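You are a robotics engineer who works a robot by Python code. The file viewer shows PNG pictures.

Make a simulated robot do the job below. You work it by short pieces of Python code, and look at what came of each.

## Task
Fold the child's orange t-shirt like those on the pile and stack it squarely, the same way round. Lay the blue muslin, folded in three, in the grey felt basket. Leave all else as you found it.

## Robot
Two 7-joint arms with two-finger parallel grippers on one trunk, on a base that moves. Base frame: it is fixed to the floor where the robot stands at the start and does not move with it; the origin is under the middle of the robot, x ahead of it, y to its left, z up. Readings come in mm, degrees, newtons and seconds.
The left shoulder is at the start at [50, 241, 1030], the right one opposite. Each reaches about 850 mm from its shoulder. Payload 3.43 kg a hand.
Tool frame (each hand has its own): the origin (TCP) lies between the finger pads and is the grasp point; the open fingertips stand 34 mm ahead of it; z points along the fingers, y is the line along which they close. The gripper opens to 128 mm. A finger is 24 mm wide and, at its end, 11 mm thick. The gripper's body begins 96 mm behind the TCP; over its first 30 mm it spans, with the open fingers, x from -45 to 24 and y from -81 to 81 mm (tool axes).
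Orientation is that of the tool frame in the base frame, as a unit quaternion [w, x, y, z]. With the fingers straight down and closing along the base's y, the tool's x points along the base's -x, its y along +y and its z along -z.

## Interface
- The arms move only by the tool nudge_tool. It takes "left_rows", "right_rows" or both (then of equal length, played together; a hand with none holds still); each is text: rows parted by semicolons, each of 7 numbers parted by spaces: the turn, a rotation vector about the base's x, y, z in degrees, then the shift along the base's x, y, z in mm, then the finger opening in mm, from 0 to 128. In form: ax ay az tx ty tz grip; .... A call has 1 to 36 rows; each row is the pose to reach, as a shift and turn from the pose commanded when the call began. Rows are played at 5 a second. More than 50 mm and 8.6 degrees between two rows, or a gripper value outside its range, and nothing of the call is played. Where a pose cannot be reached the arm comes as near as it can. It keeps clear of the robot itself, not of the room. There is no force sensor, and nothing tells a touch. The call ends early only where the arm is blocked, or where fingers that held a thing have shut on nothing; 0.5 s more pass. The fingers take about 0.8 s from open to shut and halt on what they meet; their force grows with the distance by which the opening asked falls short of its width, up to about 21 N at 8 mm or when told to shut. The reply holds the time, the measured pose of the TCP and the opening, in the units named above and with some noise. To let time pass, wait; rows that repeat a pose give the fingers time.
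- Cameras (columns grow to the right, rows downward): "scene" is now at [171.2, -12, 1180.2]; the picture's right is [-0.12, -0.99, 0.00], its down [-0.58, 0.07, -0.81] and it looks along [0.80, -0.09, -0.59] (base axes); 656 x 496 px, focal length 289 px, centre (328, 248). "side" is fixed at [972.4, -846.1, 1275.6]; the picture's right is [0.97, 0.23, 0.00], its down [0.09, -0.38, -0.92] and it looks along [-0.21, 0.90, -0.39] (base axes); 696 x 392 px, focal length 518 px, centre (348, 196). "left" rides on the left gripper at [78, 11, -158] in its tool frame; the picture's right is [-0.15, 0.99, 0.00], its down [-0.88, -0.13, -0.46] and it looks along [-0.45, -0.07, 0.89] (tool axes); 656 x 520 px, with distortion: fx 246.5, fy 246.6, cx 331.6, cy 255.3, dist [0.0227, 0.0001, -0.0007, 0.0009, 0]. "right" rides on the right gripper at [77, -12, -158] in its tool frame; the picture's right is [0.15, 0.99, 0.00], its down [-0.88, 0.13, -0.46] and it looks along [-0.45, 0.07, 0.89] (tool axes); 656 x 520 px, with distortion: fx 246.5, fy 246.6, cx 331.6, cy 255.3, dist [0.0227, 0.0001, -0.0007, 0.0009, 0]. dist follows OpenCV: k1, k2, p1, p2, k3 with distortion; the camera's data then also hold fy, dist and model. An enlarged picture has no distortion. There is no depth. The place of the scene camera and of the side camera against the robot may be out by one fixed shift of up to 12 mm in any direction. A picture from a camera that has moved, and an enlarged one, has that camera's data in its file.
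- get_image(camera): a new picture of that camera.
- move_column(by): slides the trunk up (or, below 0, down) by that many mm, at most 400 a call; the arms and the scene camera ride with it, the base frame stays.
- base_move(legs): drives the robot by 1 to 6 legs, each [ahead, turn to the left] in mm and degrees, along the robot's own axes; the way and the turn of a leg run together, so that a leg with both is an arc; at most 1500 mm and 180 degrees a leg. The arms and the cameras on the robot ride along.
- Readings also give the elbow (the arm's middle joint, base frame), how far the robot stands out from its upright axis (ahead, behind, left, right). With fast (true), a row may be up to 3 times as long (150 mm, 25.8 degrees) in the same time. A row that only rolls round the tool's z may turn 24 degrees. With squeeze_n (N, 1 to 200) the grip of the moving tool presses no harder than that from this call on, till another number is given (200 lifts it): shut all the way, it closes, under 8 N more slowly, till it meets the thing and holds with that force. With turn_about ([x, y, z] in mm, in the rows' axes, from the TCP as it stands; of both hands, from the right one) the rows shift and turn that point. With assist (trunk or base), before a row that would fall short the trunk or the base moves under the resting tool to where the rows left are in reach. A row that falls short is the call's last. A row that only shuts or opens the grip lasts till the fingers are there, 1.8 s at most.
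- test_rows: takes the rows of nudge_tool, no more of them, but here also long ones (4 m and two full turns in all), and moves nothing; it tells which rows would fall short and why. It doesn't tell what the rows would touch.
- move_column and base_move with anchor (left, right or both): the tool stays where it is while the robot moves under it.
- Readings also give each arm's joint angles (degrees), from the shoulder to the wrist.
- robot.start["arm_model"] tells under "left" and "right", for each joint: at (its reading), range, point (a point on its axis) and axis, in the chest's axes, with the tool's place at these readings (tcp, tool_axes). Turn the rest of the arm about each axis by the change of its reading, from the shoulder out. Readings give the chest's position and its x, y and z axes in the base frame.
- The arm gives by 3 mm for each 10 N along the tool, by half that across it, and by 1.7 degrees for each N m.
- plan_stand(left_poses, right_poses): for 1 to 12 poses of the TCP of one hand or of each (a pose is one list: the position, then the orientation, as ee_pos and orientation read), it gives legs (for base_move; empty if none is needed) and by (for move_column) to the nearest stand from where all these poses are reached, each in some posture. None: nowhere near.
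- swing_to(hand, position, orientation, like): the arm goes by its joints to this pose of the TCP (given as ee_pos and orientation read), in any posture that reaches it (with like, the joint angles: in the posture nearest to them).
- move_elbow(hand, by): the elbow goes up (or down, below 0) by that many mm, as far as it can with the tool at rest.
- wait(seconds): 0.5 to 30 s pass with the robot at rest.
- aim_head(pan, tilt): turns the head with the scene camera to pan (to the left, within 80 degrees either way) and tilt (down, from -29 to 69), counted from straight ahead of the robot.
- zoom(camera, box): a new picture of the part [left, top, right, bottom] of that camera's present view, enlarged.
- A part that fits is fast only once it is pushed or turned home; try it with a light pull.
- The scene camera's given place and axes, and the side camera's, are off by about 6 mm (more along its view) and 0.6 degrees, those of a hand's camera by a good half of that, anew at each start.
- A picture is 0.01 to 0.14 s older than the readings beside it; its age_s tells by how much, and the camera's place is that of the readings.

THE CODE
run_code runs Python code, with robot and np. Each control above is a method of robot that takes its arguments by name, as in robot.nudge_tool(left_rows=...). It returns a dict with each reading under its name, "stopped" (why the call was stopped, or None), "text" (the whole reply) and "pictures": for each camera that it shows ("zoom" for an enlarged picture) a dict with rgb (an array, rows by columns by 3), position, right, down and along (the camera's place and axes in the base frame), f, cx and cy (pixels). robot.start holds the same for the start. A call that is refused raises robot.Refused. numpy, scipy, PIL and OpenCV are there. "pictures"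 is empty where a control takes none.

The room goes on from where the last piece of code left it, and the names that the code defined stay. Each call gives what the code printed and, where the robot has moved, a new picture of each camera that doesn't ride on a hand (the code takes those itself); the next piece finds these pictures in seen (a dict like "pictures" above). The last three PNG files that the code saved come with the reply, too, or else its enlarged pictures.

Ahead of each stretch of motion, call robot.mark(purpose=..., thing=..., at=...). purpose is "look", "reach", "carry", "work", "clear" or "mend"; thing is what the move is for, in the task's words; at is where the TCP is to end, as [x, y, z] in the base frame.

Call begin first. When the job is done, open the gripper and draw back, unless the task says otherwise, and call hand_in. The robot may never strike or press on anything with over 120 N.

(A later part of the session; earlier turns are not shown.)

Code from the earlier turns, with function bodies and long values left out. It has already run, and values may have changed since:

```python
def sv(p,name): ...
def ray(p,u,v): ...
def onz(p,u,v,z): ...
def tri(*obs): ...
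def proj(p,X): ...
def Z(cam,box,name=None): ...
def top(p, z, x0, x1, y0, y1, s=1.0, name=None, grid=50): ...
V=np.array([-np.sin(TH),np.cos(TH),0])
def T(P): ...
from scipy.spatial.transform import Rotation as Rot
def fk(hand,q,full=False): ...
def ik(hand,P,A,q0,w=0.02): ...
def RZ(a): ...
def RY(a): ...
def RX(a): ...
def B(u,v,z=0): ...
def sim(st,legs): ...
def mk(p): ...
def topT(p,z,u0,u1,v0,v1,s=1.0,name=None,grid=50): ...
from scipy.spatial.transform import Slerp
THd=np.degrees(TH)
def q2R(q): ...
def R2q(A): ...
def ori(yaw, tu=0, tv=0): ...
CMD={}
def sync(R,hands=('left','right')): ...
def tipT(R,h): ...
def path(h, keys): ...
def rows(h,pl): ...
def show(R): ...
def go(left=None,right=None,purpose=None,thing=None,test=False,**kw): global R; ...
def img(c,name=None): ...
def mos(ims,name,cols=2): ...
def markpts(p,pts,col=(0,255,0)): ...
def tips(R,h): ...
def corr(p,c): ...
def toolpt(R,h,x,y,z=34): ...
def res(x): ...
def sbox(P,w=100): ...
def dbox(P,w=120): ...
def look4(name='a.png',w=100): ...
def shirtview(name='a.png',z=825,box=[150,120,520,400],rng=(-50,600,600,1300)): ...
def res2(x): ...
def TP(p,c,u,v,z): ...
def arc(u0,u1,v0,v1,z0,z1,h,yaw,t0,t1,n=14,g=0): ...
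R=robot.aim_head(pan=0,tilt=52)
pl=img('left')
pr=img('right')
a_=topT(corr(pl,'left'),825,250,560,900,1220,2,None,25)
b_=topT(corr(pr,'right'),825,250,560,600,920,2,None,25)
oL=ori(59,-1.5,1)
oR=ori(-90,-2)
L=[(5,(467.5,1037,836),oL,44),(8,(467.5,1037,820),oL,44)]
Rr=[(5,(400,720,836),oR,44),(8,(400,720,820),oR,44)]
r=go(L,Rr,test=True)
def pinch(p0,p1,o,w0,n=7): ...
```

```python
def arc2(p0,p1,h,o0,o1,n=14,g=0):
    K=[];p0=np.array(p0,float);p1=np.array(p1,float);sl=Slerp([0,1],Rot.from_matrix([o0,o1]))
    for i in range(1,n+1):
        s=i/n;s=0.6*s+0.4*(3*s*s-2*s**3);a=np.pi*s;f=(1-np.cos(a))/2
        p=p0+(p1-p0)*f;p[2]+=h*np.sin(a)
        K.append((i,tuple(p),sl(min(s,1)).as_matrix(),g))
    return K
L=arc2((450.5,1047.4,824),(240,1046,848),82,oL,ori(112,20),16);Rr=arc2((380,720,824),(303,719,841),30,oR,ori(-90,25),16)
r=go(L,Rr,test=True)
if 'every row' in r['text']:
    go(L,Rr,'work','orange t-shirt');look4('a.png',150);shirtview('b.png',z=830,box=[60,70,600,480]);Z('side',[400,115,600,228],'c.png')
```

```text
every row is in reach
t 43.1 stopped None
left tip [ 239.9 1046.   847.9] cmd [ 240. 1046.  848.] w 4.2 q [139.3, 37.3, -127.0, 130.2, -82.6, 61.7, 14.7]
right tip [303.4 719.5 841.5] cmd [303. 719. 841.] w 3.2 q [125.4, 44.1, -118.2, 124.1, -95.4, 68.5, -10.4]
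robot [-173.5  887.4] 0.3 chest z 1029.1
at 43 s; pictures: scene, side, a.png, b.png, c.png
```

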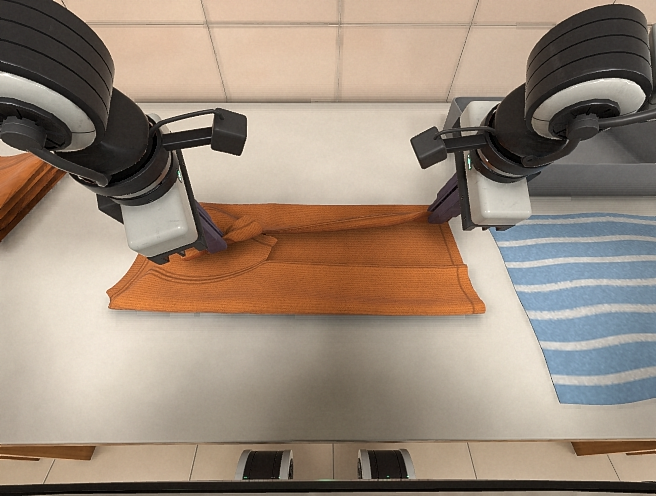

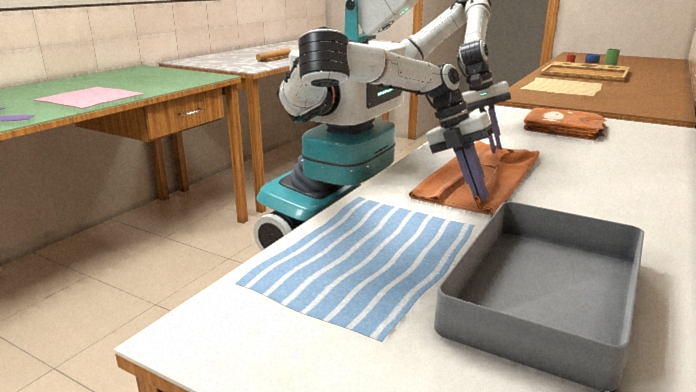

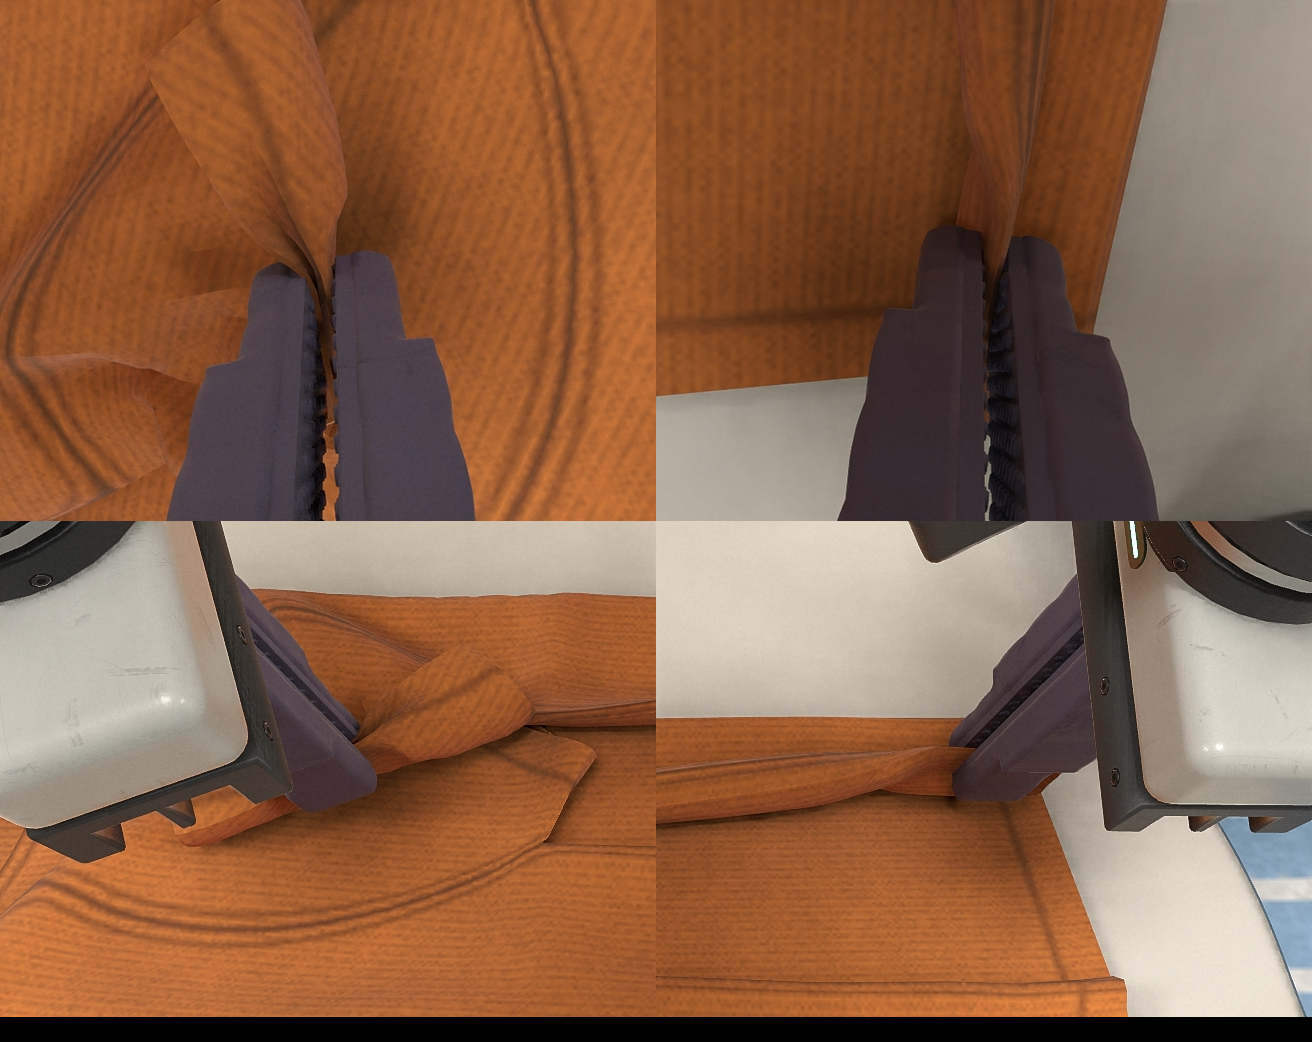

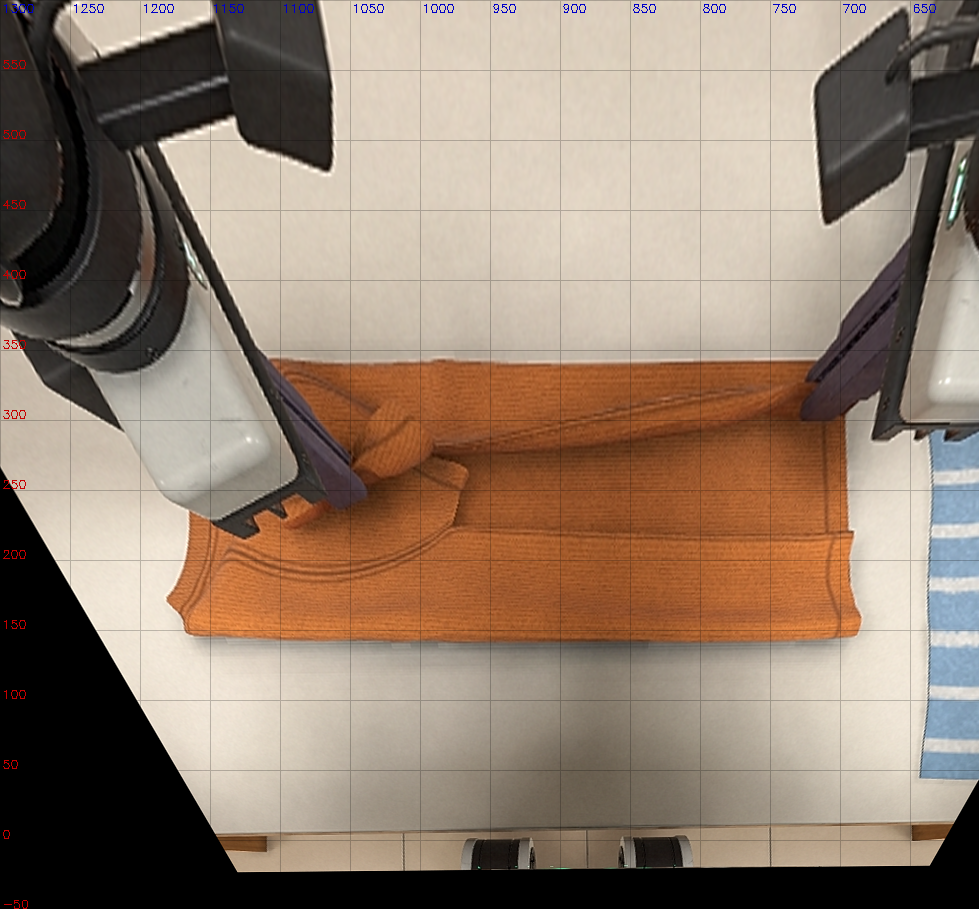

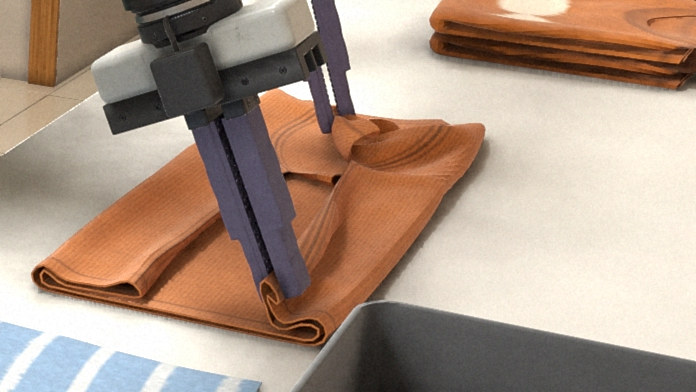

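```python
L1=[(3,(224,1046,844),ori(114,12),0)];R1=[(3,(296,718,838),ori(-90,18),0)]
go(L1,R1,'work','orange t-shirt')
L=[(4,(201,1036,844),ori(114,0),52),(9,(156,1018,844),ori(114,0),52),(13,(150,1020,905),ori(105,0),52)]
Rr=[(4,(276,718,840),ori(-90,3),44),(9,(248,718,848),ori(-90,0),44),(13,(236,722,905),ori(-90,0),44)]
r=go(L,Rr,test=True)
if 'every row' in r['text']:
    go(L,Rr,'clear','orange t-shirt');shirtview('b.png',z=830,box=[60,70,600,480]);Z('side',[400,115,600,228],'c.png');pl=img('left','a.png')
```

```text
t 44.3 stopped None
left tip [ 224.2 1045.7  844.3] cmd [ 224. 1046.  844.] w 3.8 q [137.1, 37.4, -125.3, 125.9, -73.3, 64.9, 9.4]
right tip [296.  718.4 838.3] cmd [296. 718. 838.] w 3.2 q [124.3, 43.2, -116.9, 119.2, -87.1, 70.6, -16.7]
robot [-173.5  887.4] 0.3 chest z 1029.1
every row is in reach
t 47.5 stopped None
left tip [ 150.2 1020.   905.6] cmd [ 150. 1020.  905.] w 51.8 q [140.3, 36.0, -114.3, 122.5, -51.7, 77.8, -2.0]
right tip [236.4 722.2 905.6] cmd [236. 722. 905.] w 43.5 q [128.3, 40.6, -109.8, 108.5, -61.3, 87.3, -27.3]
robot [-173.5  887.4] 0.3 chest z 1030.1
at 48 s; pictures: scene, side, b.png, c.png, a.png
```

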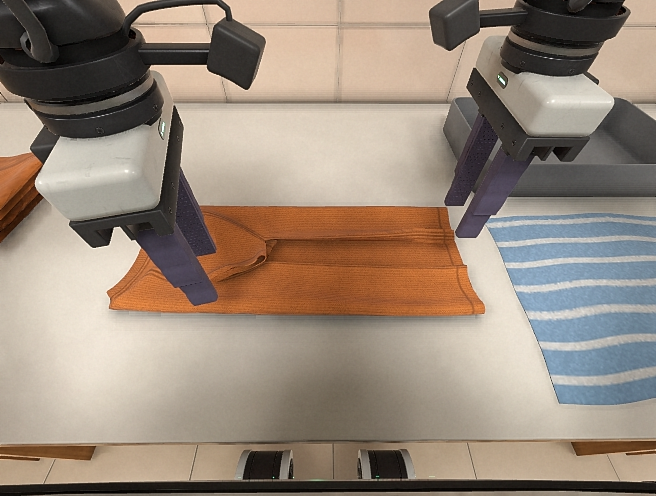

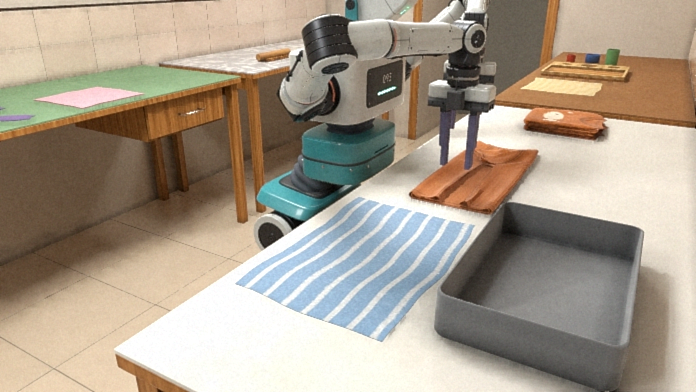

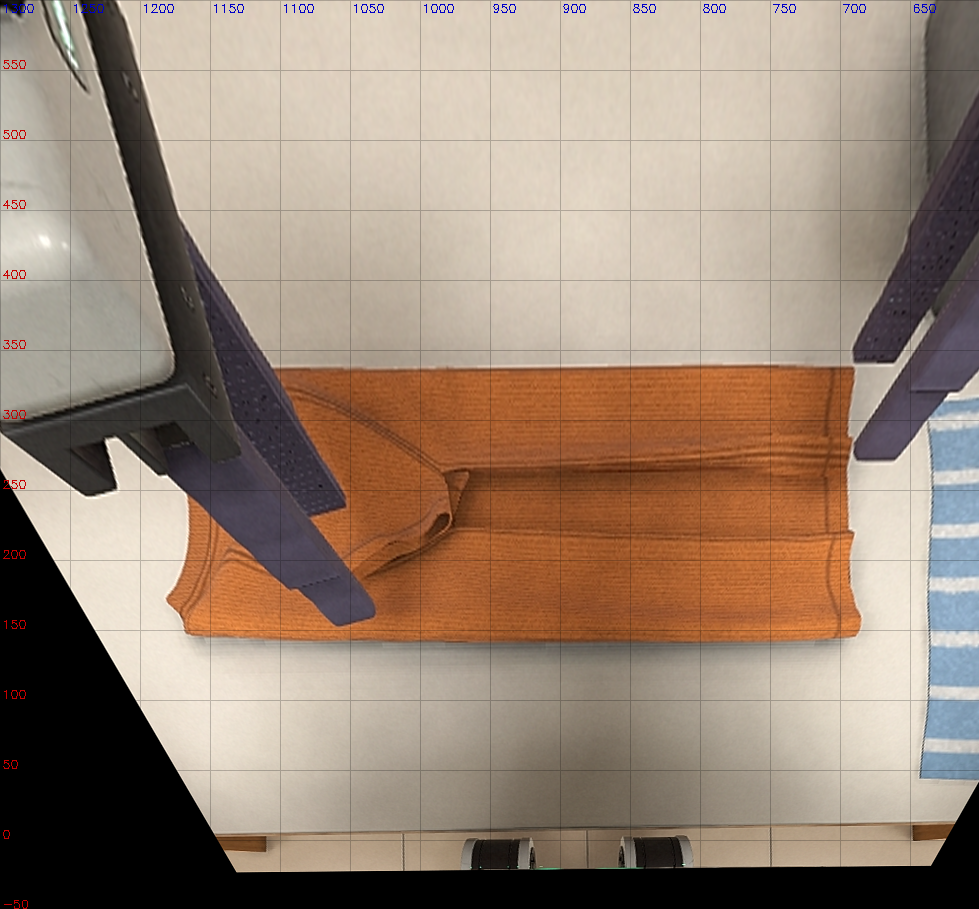

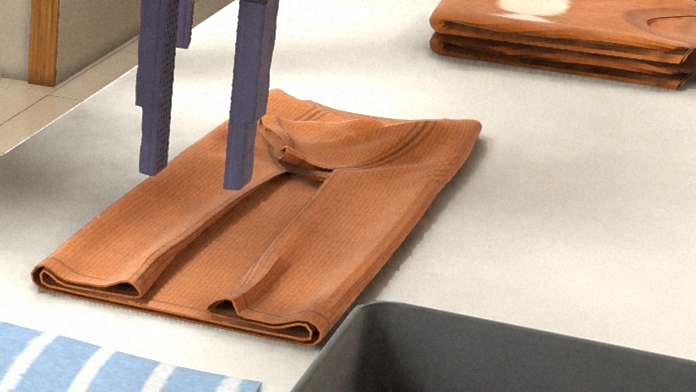

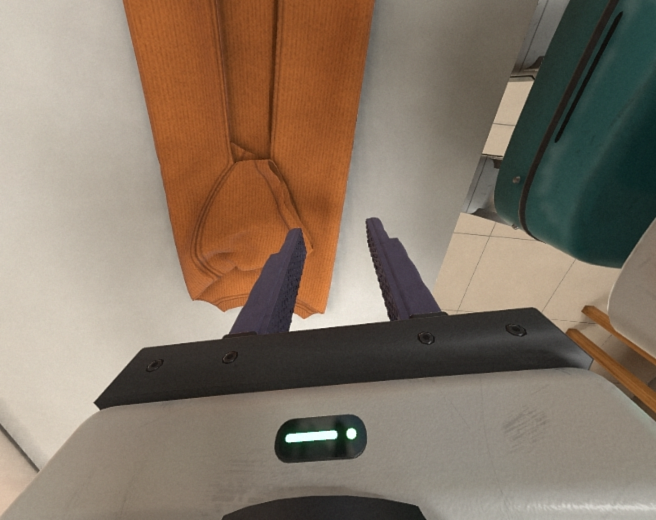

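```python
def stand_now():
    return np.array(list(R['robot x, y, heading'][:2])+[0.]),R['robot x, y, heading'][2]
def test_at(stand,left,right,dz=0,verbose=True):
    # rows for a stand not yet taken: same poses relative to the robot
    p1,h1=stand_now();p2=B(stand[0],stand[1]);h2=THd+stand[2];M=RZ(h1-h2)
    args={}
    for h,K in(('left',left),('right',right)):
        if K: args[h+'_rows']=rows(h,[(p1+M@(B(*p)-34*A[:,2]-p2)-[0,0,dz],M@A,g) for p,A,g in K])
    t=robot.test_rows(**args)['text']
    if verbose: print(stand,t[:700])
    return t
def seqb(yl,yr,leanr,leanl=0):
    L=[((330,900,930),ori((105+yl)/2),50),((315,710,870),ori(yl,leanl),50),((315,710,822),ori(yl,leanl),50)]
    Rr=[((190,720,930),ori((-90+yr)/2,leanr/2),50),((165,710,870),ori(yr,leanr),50),((165,710,822),ori(yr,leanr),50)]
    for s in np.linspace(0,1,9)[1:]:
        a=np.pi*s;v=925-195*np.cos(a);z=825+25*s+170*np.sin(a)
        L.append(((315,v,z),ori(yl,leanl,-10*s),0));Rr.append(((165,v,z),ori(yr,leanr,-10*s),0))
    return L,Rr
for st in [(-205,950,-22),(-190,930,-12),(-173.5,887.4,0.3)]:
    for yr in (0,-180):
        print('yr',yr);test_at(st,*seqb(180,yr,8))
```

```text
yr 0
(-205, 950, -22) right hand would fall short: row 8, 9, 10, 11 (row 8: the arm would meet the robot's body; short by 53.0 mm and 1.0 degrees; no clear posture reaches the last pose from here; with assist the robot looks for a place from which the rows are in reach)
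yr -180
(-205, 950, -22) right hand would fall short: row 8, 9, 10, 11 (row 8: the arm would meet the robot's body; short by 46.0 mm and 1.0 degrees; no clear posture reaches the last pose from here; with assist the robot looks for a place from which the rows are in reach)
yr 0
(-190, 930, -12) left hand would fall short: row 2, 3, 4 (row 2: the arm would meet the robot's body; short by 42.0 mm and 8.0 degrees; another posture of the arm reaches the last pose; with assist the robot looks for a place from which the rows are in reach)
right hand would fall short: row 8, 9, 10, 11 (row 8: the arm would meet the robot's body; short by 15.0 mm and 0.0 degrees; no clear posture reaches the last pose from here; with assist the robot looks for a place from which the rows are in reach)
yr -180
(-190, 930, -12) left hand would fall short: row 2, 3, 4 (row 2: the arm would meet the robot's body; short by 42.0 mm and 8.0 degrees; another posture of the arm reaches the last pose; with assist the robot looks for a place from which the rows are in reach)
right hand would fall short: row 8, 9, 10, 11 (row 8: the arm would meet the robot's body; short by 9.0 mm and 0.0 degrees; no clear posture reaches the last pose from here; with assist the robot looks for a place from which the rows are in reach)
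yr 0
(-173.5, 887.4, 0.3) left hand would fall short: row 2, 3, 4, 5 (row 2: the arm would meet the robot's body; short by 78.0 mm and 14.0 degrees; another posture of the arm reaches the last pose; with assist the robot looks for a place from which the rows are in reach)
right hand would fall short: row 9, 10, 11 (row 9: the arm would meet the robot's body; short by 65.0 mm and 1.0 degrees; no clear posture reaches the last pose from here; with assist the robot looks for a place from which the rows are in reach)
yr -180
(-173.5, 887.4, 0.3) left hand would fall short: row 2, 3, 4, 5 (row 2: the arm would meet the robot's body; short by 78.0 mm and 14.0 degrees; another posture of the arm reaches the last pose; with assist the robot looks for a place from which the rows are in reach)
right hand would fall short: row 9, 10, 11 (row 9: the arm would meet the robot's body; short by 60.0 mm and 1.0 degrees; no clear posture reaches the last pose from here; with assist the robot looks for a place from which the rows are in reach)
at 48 s; pictures: scene, side
```

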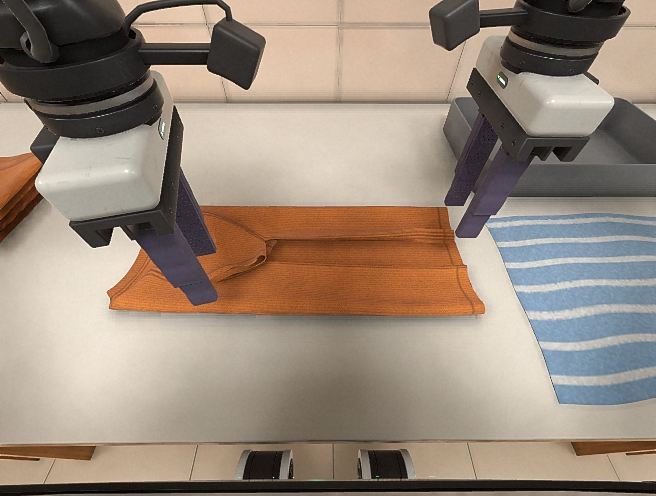

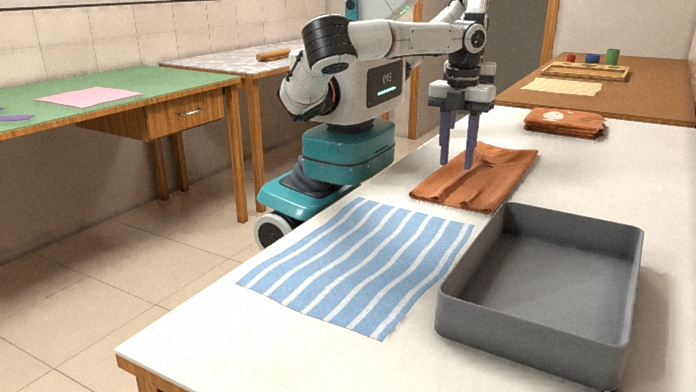

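```python
def seqc(yr,leanr,vend,h=215):
    yl=180
    L=[((330,900,930),ori((105+yl)/2),50),((315,712,870),ori(yl),50),((315,712,822),ori(yl),50)]
    Rr=[((190,720,930),ori((-90+yr)/2,leanr/2),50),((165,712,870),ori(yr,leanr),50),((165,712,822),ori(yr,leanr),50)]
    pts=[(730,900),(vend-240,825+h),(vend-120,825+h*0.8),(vend-40,825+h*.45),(vend,850)]
    for k,(v,z) in enumerate(pts):
        L.append(((315,v,z),ori(yl,0,-3*k),0));Rr.append(((165,v,z),ori(yr,leanr,-3*k),0))
    return L,Rr
import re
def brief(t): return ' | '.join(re.sub(r'; (no clear|another|with assist).*','',l).replace(' hand would fall short','').replace("the arm would meet ",'') for l in t.split('\n'))
for st in [(-200,890,-15),(-215,895,-25),(-230,900,-15)]:
  for dz in (0,120):
    for yr in (0,-180):
        print(st,dz,yr,brief(test_at(st,*seqc(yr,6,1000),dz=dz,verbose=False)))
```

```text
(-200, 890, -15) 0 0 right: row 7, 8 (row 7: the robot's body; short by 54.0 mm and 1.0 degrees
(-200, 890, -15) 0 -180 right: row 7, 8 (row 7: the robot's body; short by 60.0 mm and 2.0 degrees
(-200, 890, -15) 120 0 right: row 7, 8 (row 7: the robot's body; short by 46.0 mm and 1.0 degrees
(-200, 890, -15) 120 -180 right: row 7, 8 (row 7: the robot's body; short by 36.0 mm and 1.0 degrees
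(-215, 895, -25) 0 0 right: row 6, 7, 8 (row 6: the robot's body; short by 18.0 mm and 0.0 degrees
(-215, 895, -25) 0 -180 right: row 6, 7, 8 (row 6: the robot's body; short by 16.0 mm and 0.0 degrees
(-215, 895, -25) 120 0 right: row 7, 8 (row 7: the robot's body; short by 110.0 mm and 3.0 degrees
(-215, 895, -25) 120 -180 right: row 7, 8 (row 7: the robot's body; short by 99.0 mm and 3.0 degrees
(-230, 900, -15) 0 0 left: row 5 (row 5: the robot's body; short by 51.0 mm and 1.0 degrees | right: row 7, 8 (row 7: the robot's body; short by 49.0 mm and 1.0 degrees
(-230, 900, -15) 0 -180 left: row 5 (row 5: the robot's body; short by 51.0 mm and 1.0 degrees | right: row 5, 7, 8 (row 5: the other arm; short by 28.0 mm and 1.0 degrees
(-230, 900, -15) 120 0 right: row 7, 8 (row 7: the robot's body; short by 37.0 mm and 1.0 degrees
(-230, 900, -15) 120 -180 right: row 7, 8 (row 7: the robot's body; short by 25.0 mm and 1.0 degrees
at 48 s; pictures: scene, side
```

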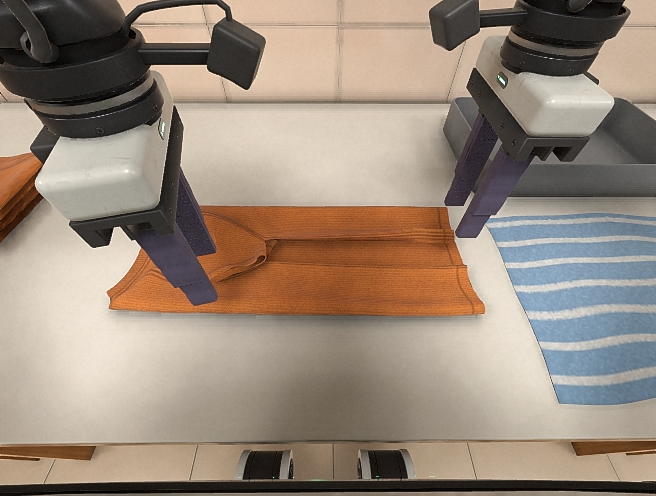

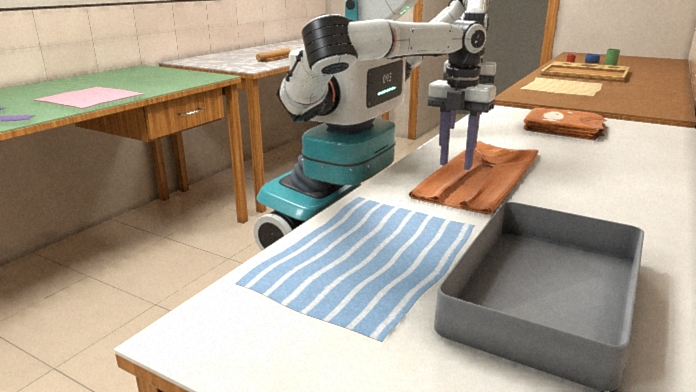

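```python
import time;t0=time.time()
def firstfail(t):
    m=re.search(r'\(row (\d+): ([^;]*)',t);return (int(m.group(1)),m.group(2)[-22:]) if m else None
def lat(h,x,z,dz,yaw,lean=0):
    s=1 if h=='right' else -1
    ys=[-s*150,-s*60]+[s*y for y in range(0,301,20)]
    K=[((x,1000+y,z),ori(yaw,lean),0) for y in ys]
    p1,h1=stand_now();p2=B(0,1000);M=RZ(h1-THd)
    args={h+'_rows':rows(h,[(p1+M@(B(*p)-34*A[:,2]-p2)-[0,0,dz],M@A,g) for p,A,g in K])}
    # the other hand goes out of the way
    o='left' if h=='right' else 'right';P0,A0,g0=CMD[o]
    args[o+'_rows']=rows(o,[(P0+s*V*230,A0,g0)]*len(K))
    t=robot.test_rows(**args)['text'];t=[l for l in t.split('\n') if l.startswith(h)]
    f=firstfail(t[0]) if t else None
    return (ys[f[0]-1],f[1]) if f else 'ok'
for dz in (0,100,195):
    print('dz',dz,'left',[(x,lat('left',x,822,dz,190)) for x in (460,510,560)])
    print('dz',dz,'right',[(x,lat('right',x,850,dz,10)) for x in (320,370,420)])
print(time.time()-t0)
```

```text
dz 0 left [(460, (-160, " meet the robot's body")), (510, (-120, " meet the robot's body")), (560, (-80, " meet the robot's body"))]
dz 0 right [(320, (180, " meet the robot's body")), (370, (180, " meet the robot's body")), (420, (160, " meet the robot's body"))]
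dz 100 left [(460, (-140, " meet the robot's body")), (510, (-120, " meet the robot's body")), (560, (-80, " meet the robot's body"))]
dz 100 right [(320, (180, " meet the robot's body")), (370, (180, " meet the robot's body")), (420, (180, " meet the robot's body"))]
dz 195 left [(460, (-140, " meet the robot's body")), (510, (-100, " meet the robot's body")), (560, (-60, " meet the robot's body"))]
dz 195 right [(320, (180, " meet the robot's body")), (370, (180, " meet the robot's body")), (420, (160, " meet the robot's body"))]
6.838632345199585
at 48 s; pictures: scene, side
```

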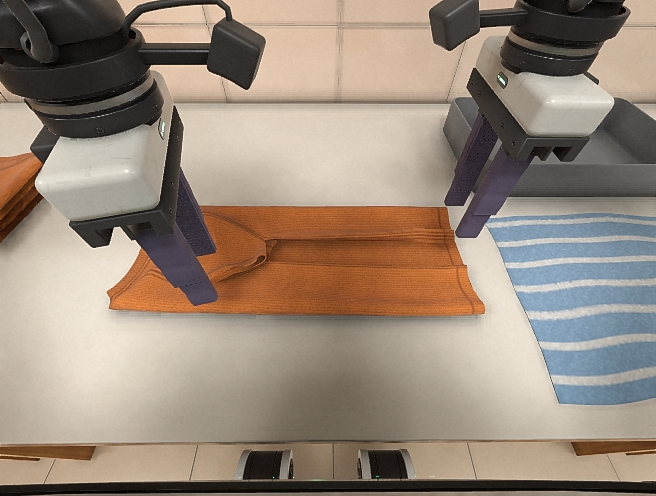

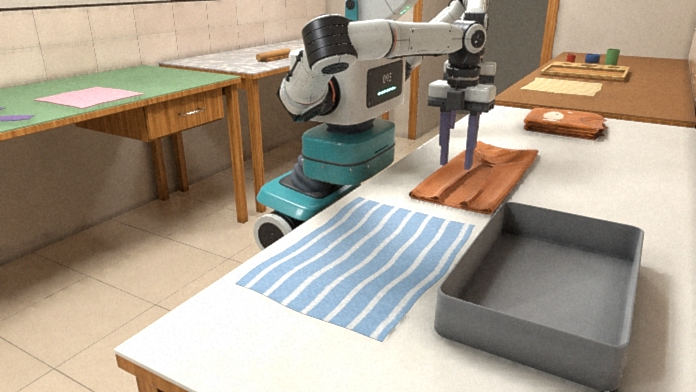

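```python
def seqd(yr,leanr,sp=150):
    yl=180;uf=240+sp/2;un=240-sp/2
    L=[((300,930,930),ori((105+yl)/2),50),((uf,712,870),ori(yl),50),((uf,712,822),ori(yl),50)]
    Rr=[((190,720,930),ori((-90+yr)/2,leanr/2),50),((un,712,870),ori(yr,leanr),50),((un,712,822),ori(yr,leanr),50)]
    for v,z,t in [(715,920,0),(720,1025,0),(830,990,-8),(900,920,-12),(930,850,-15),(975,850,0),(745,870,0),(745,825,0),(800,1000,0),(850,1100,0)]:
        L.append(((uf,v,z),ori(yl,0,t),0));Rr.append(((un,v,z),ori(yr,leanr,t),0))
    return L,Rr
for st in [(-190,888,-13),(-200,890,-16)]:
  for dz in (100,180):
    for yr,ln in ((0,0),(-180,6)):
        print(st,dz,yr,brief(test_at(st,*seqd(yr,ln),dz=dz,verbose=False)))
def seqp(yr,sp,ln):
    L=[((250,1370+170,1100),ori(190),0),((330,1370+170,1100),ori(230),0)];Rr=[((190,1370-40,1100),ori(yr-80),0),((330,1370-20,1100),ori(yr-40),0)]
    for u,z,t in [(400,1120,10),(455,1100,20),(380,1000,25),(300,920,30),(262,890,35),(200,890,10)]:
        L.append(((u,1492+sp/2,z),ori(270,t,0),0));Rr.append(((u,1492-sp/2,z),ori(yr,t,ln),0))
    return L,Rr
for st in [(-200,1370,10),(-215,1330,20),(-190,1400,0)]:
    for yr,sp,ln in ((90,130,0),(-90,145,6)):
        print(st,yr,brief(test_at(st,*seqp(yr,sp,ln),dz=150,verbose=False)))
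```

```text
(-190, 888, -13) 100 0 right: row 8, 9 (row 8: the robot's body; short by 29.0 mm and 1.0 degrees; the last pose is in reach with the trunk moved by -100.0 mm
(-190, 888, -13) 100 -180 right: row 8 (row 8: the robot's body; short by 19.0 mm and 1.0 degrees; the last pose is in reach with the trunk moved by -100.0 mm
(-190, 888, -13) 180 0 right: row 8, 9 (row 8: the robot's body; short by 29.0 mm and 1.0 degrees; the last pose is in reach with the trunk moved by 150.0 mm
(-190, 888, -13) 180 -180 right: row 8, 9 (row 8: the robot's body; short by 27.0 mm and 1.0 degrees; the last pose is in reach with the trunk moved by 150.0 mm
(-200, 890, -16) 100 0 right: row 8, 9 (row 8: the robot's body; short by 58.0 mm and 3.0 degrees; the last pose is in reach with the trunk moved by -100.0 mm
(-200, 890, -16) 100 -180 right: row 8, 9 (row 8: the robot's body; short by 48.0 mm and 2.0 degrees; the last pose is in reach with the trunk moved by -100.0 mm
(-200, 890, -16) 180 0 right: row 8, 9 (row 8: the robot's body; short by 58.0 mm and 3.0 degrees
(-200, 890, -16) 180 -180 right: row 8, 9 (row 8: the robot's body; short by 48.0 mm and 2.0 degrees; the last pose is in reach with the trunk moved by 150.0 mm
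(-200, 1370, 10) 90 right: row 3, 4, 5, 6 (row 3: joint 6, 7 at its end (1 is at the shoulder); short by 86.0 mm and 36.0 degrees
(-200, 1370, 10) -90 every row is in reach
(-215, 1330, 20) 90 left: row 3, 4 (row 3: the robot's body; short by 69.0 mm and 41.0 degrees | right: row 3, 4, 5, 6 (row 3: joint 6, 7 at its end (1 is at the shoulder); short by 75.0 mm and 30.0 degrees
(-215, 1330, 20) -90 left: row 3, 4 (row 3: the arm is stretched; short by 68.0 mm and 38.0 degrees
(-190, 1400, 0) 90 right: row 8 (row 8: joint 6, 7 at its end (1 is at the shoulder); short by 16.0 mm and 10.0 degrees
(-190, 1400, 0) -90 every row is in reach
at 48 s; pictures: scene, side
```

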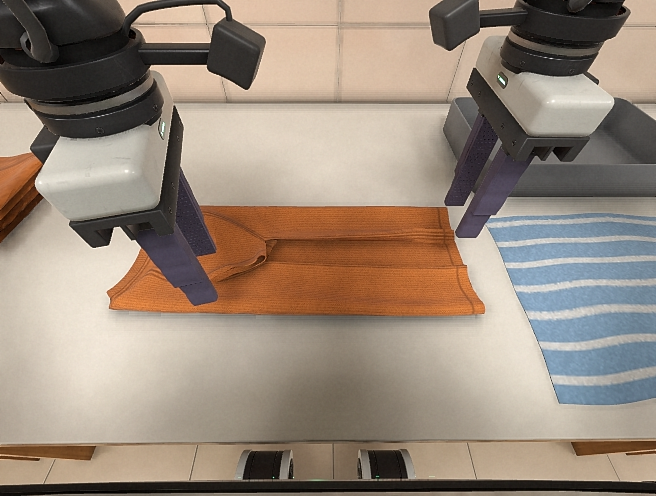

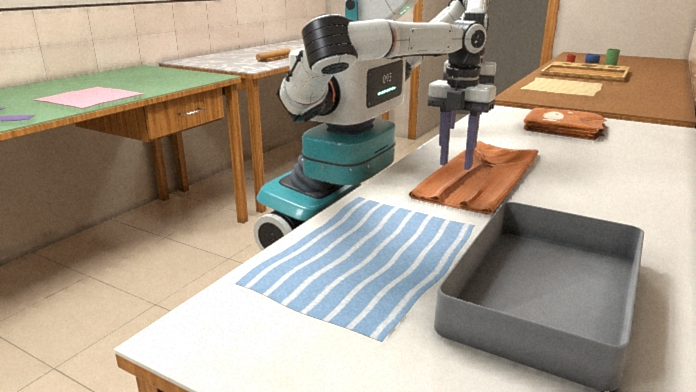

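```python
robot.mark(purpose='reach',thing='orange t-shirt',at=B(240,712,900).round(1).tolist())
R=robot.move_column(by=100)
R=robot.base_move(legs=[[-15,-12.3]]);sync(R);show(R)
shirtview('a.png',z=830,box=[20,100,560,496])
zs=Z('side',[400,140,540,220],'b.png')
```

```text
t 50.6 stopped None
left tip [ 154.8  953.8 1005.5] cmd [ 154.8  953.8 1005.5] w 51.8 q [140.3, 35.9, -114.1, 122.3, -51.5, 78.2, -2.4]
right tip [ 177.6  644.3 1004.9] cmd [ 177.6  644.3 1004.9] w 43.5 q [128.8, 40.5, -110.3, 108.5, -61.0, 87.1, -27.5]
robot [-186.   890.8] -11.4 chest z 1129.0
at 51 s; pictures: scene, side, a.png, b.png
```

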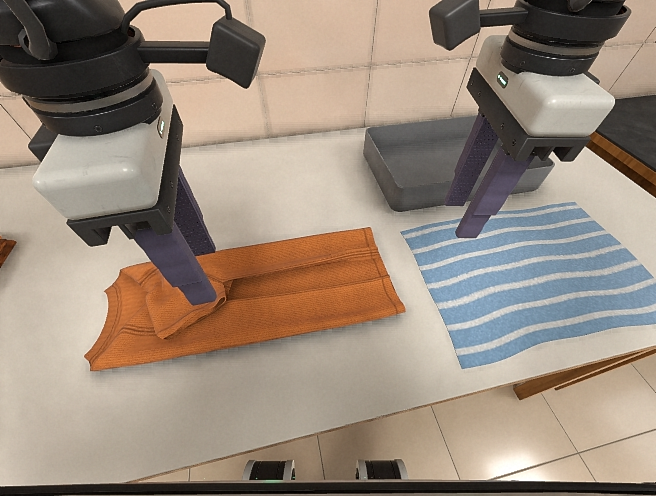

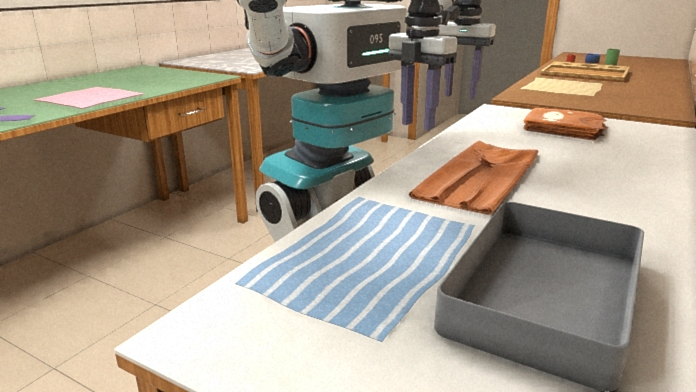

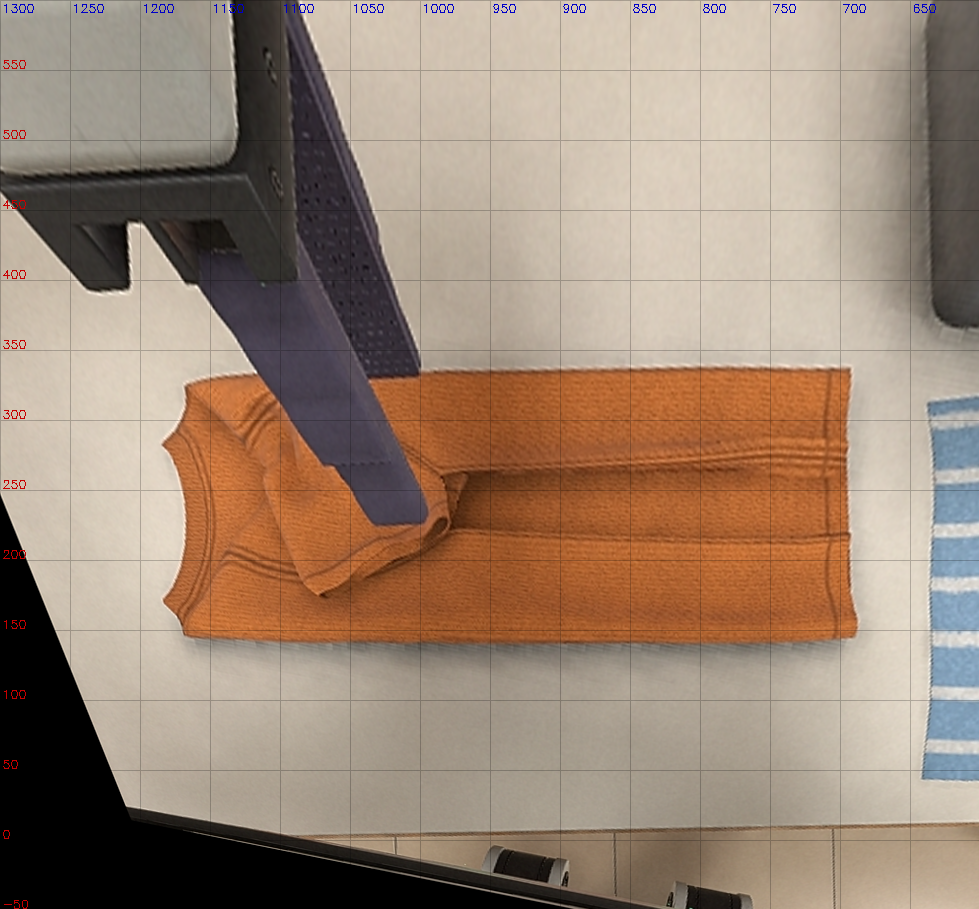

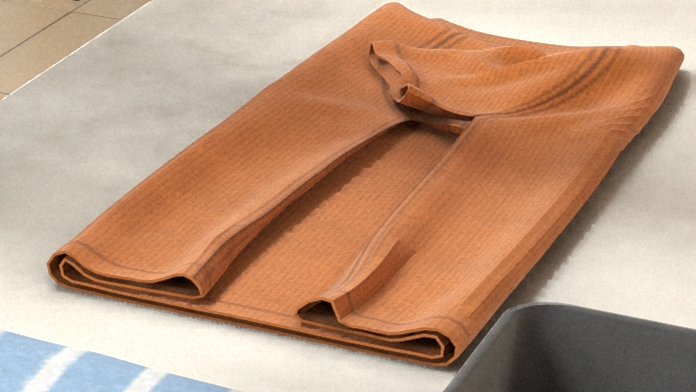

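```python
oL=ori(180,0,4);oR=ori(-180,5,4)
L=[(6,(300,850,950),ori(150,0,2),48),(13,(314,712,856),oL,48)];Rr=[(6,(160,690,930),ori(-150,4,2),48),(13,(167,712,856),oR,48)]
r=go(L+[(16,(314,712,821),oL,48)],Rr+[(16,(167,712,821),oR,48)],test=True)
if 'every row' in r['text']:
    go(L,Rr,'reach','orange t-shirt')
    pl=img('left');pr=img('right')
    a_=topT(corr(pl,'left'),828,100,400,620,900,2.2,None,25);b_=topT(corr(pr,'right'),828,100,400,620,900,2.2,None,25);mos([a_,b_],'b.png')
    Z('side',[380,60,580,220],'a.png')
```

```text
every row is in reach
Traceback (most recent call last):
  File "code36", line 6, in <module>
    go(L,Rr,'reach','orange t-shirt')
    ~~^^^^^^^^^^^^^^^^^^^^^^^^^^^^^^^
  File "code12", line 40, in go
    R=robot.nudge_tool(**args,**kw)
Refused: row 1 steps farther than a row can; nothing moved
at 51 s; pictures: scene, side
```

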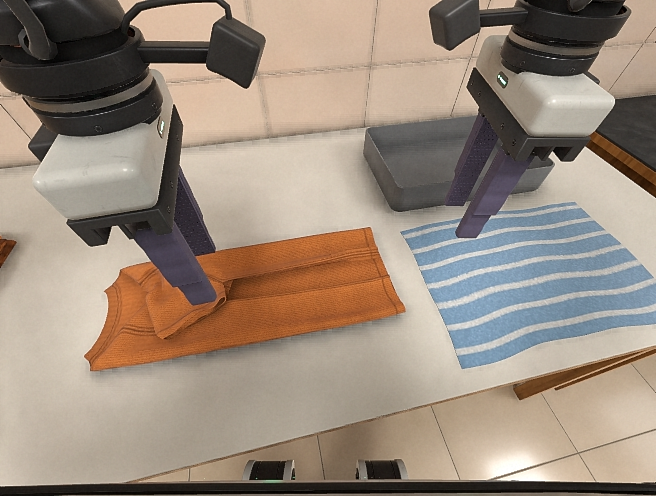

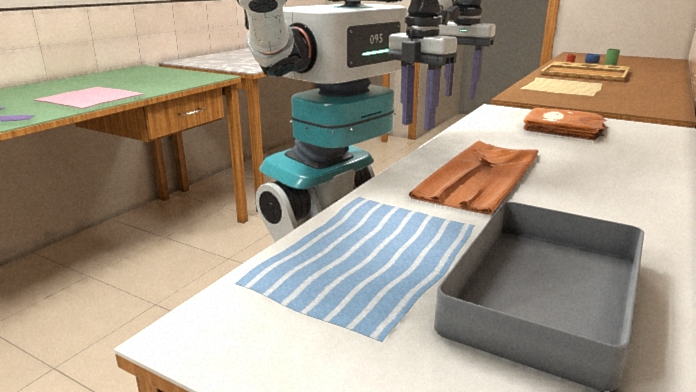

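```python
L=[(8,(300,850,950),ori(150,0,2),48),(15,(314,712,856),oL,48)];Rr=[(8,(160,690,930),ori(-150,4,2),48),(15,(167,712,856),oR,48)]
go(L,Rr,'reach','orange t-shirt')
pl=img('left');pr=img('right')
a_=topT(corr(pl,'left'),828,100,400,620,900,2.2,None,25);b_=topT(corr(pr,'right'),828,100,400,620,900,2.2,None,25);mos([a_,b_],'b.png')
Z('side',[380,60,580,220],'a.png');
```

```text
t 54.1 stopped None
left tip [313.3 711.7 855.9] cmd [314. 712. 856.] w 49.0 q [100.9, -17.7, -117.8, 41.1, -61.2, 82.2, 64.9]
right tip [166.8 711.5 855.7] cmd [167. 712. 856.] w 46.7 q [122.9, 29.8, -127.5, 121.7, -77.1, 54.6, 68.6]
robot [-186.1  890.7] -11.4 chest z 1129.1
at 54 s; pictures: scene, side, b.png, a.png
```

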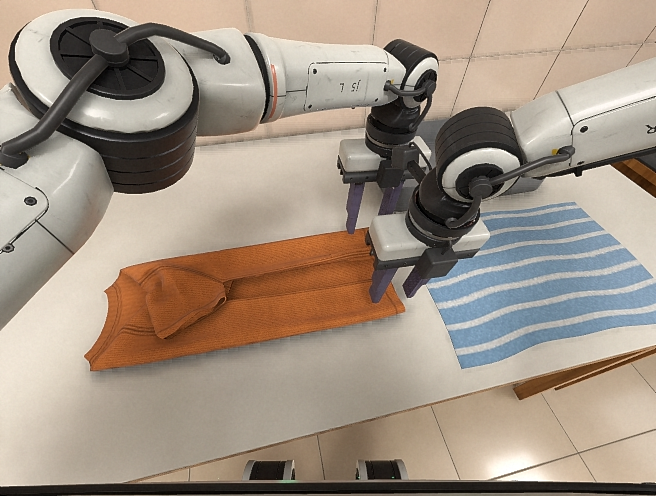

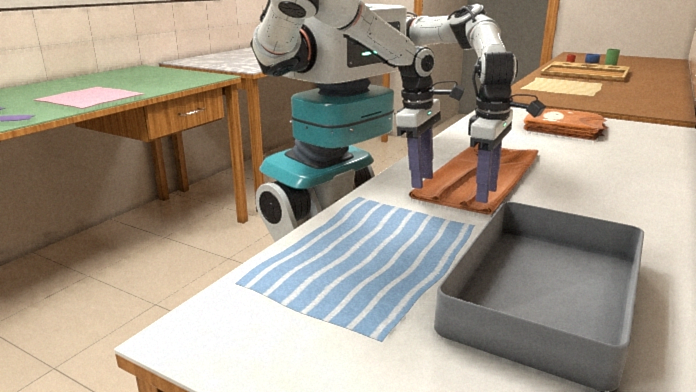

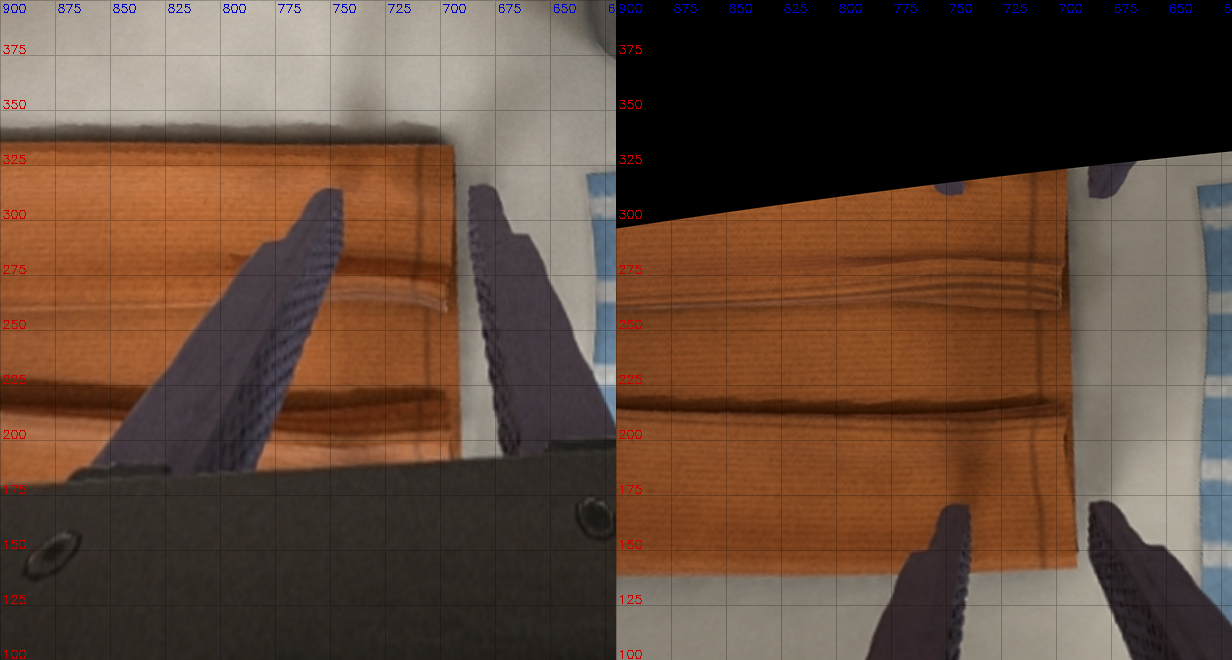

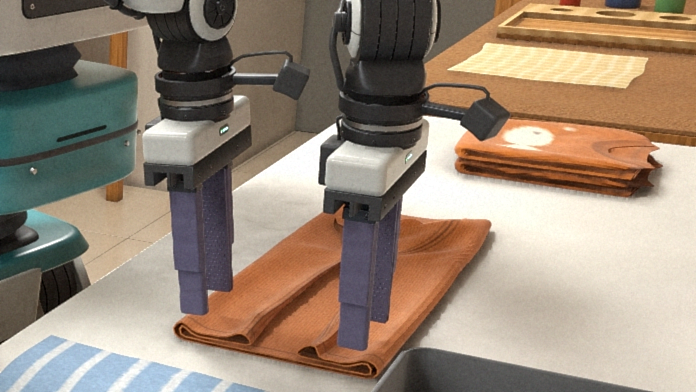

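```python
go([(5,(312,713,821),oL,48)],[(5,(169,710,821.5),oR,48)],'reach','orange t-shirt')
a1=Z('side',[400,160,520,228])
go(pinch((312,713,821),(312,733,821.5),oL,48,8),pinch((169,710,821.5),(169,730,822),oR,48,8),'reach','orange t-shirt')
a2=Z('side',[400,160,520,228]);mos([a1['rgb'],a2['rgb']],'b.png');look4('a.png')
```

```text
t 55.6 stopped None
left tip [311.9 712.5 823.3] cmd [312. 713. 821.] w 49.0 q [97.6, -17.9, -119.4, 41.5, -62.7, 79.0, 65.5]
right tip [168.6 710.  823.4] cmd [169.  710.  821.5] w 46.4 q [116.5, 30.1, -127.3, 120.8, -84.2, 53.9, 71.2]
robot [-186.1  890.7] -11.4 chest z 1129.5
t 57.6 stopped None
left tip [311.6 731.2 824.2] cmd [312.  733.  821.5] w 8.3 q [99.7, -13.1, -119.4, 49.5, -63.1, 76.8, 67.6]
right tip [169.2 729.2 824.7] cmd [169. 730. 822.] w 7.7 q [115.9, 26.9, -125.7, 120.3, -84.4, 53.9, 74.6]
robot [-186.1  890.7] -11.4 chest z 1129.4
at 58 s; pictures: scene, side, b.png, a.png
```

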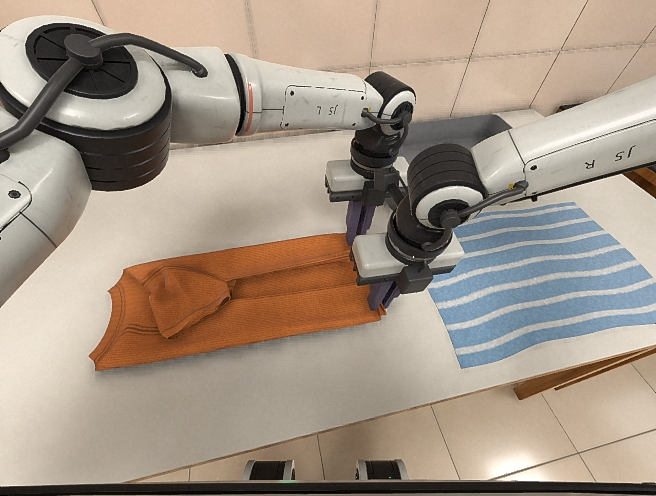

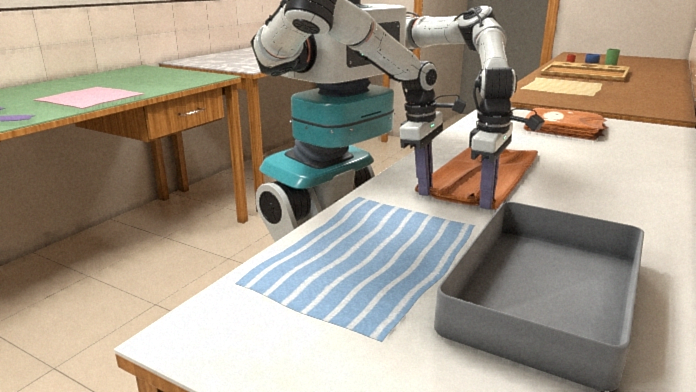

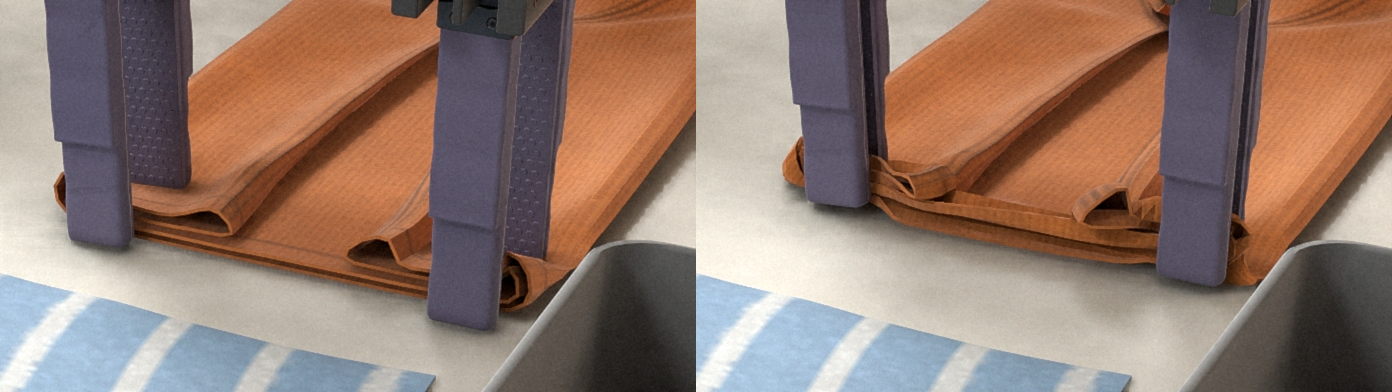

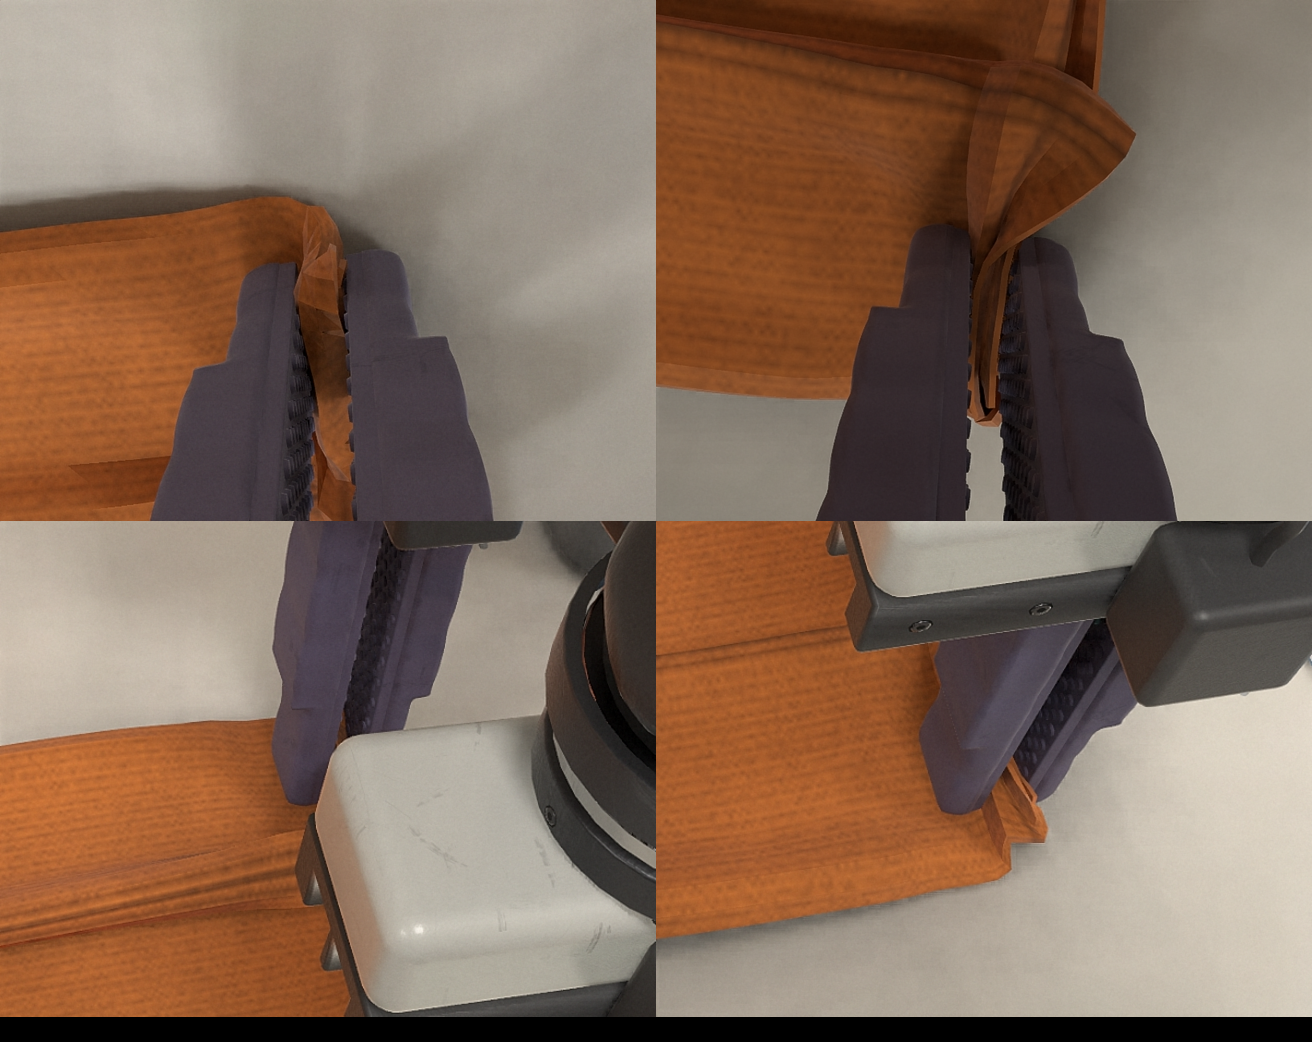

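```python
oL0=ori(180);oR0=ori(-180,5)
L=[(3,(312,724,860),oL,0),(12,(312,722,1025),oL0,0)];Rr=[(3,(168,722,860),oR,0),(12,(168,722,1025),oR0,0)]
r=go(L,Rr,test=True)
if 'every row' in r['text']:
    go(L,Rr,'work','orange t-shirt')
    Z('side',[370,60,620,220],'a.png');shirtview('b.png',z=830,box=[60,130,500,462]);pr=img('right','c.png')
```

```text
every row is in reach
t 60.5 stopped None
left tip [ 312.   721.5 1025.7] cmd [ 312.  722. 1025.] w 7.7 q [116.0, -14.1, -107.8, 37.9, -55.8, 96.3, 61.0]
right tip [ 167.5  722.  1024.9] cmd [ 168.  722. 1025.] w 7.7 q [135.6, 30.0, -109.9, 111.5, -56.2, 79.7, 61.0]
robot [-186.1  890.7] -11.4 chest z 1128.8
at 61 s; pictures: scene, side, a.png, b.png, c.png
```

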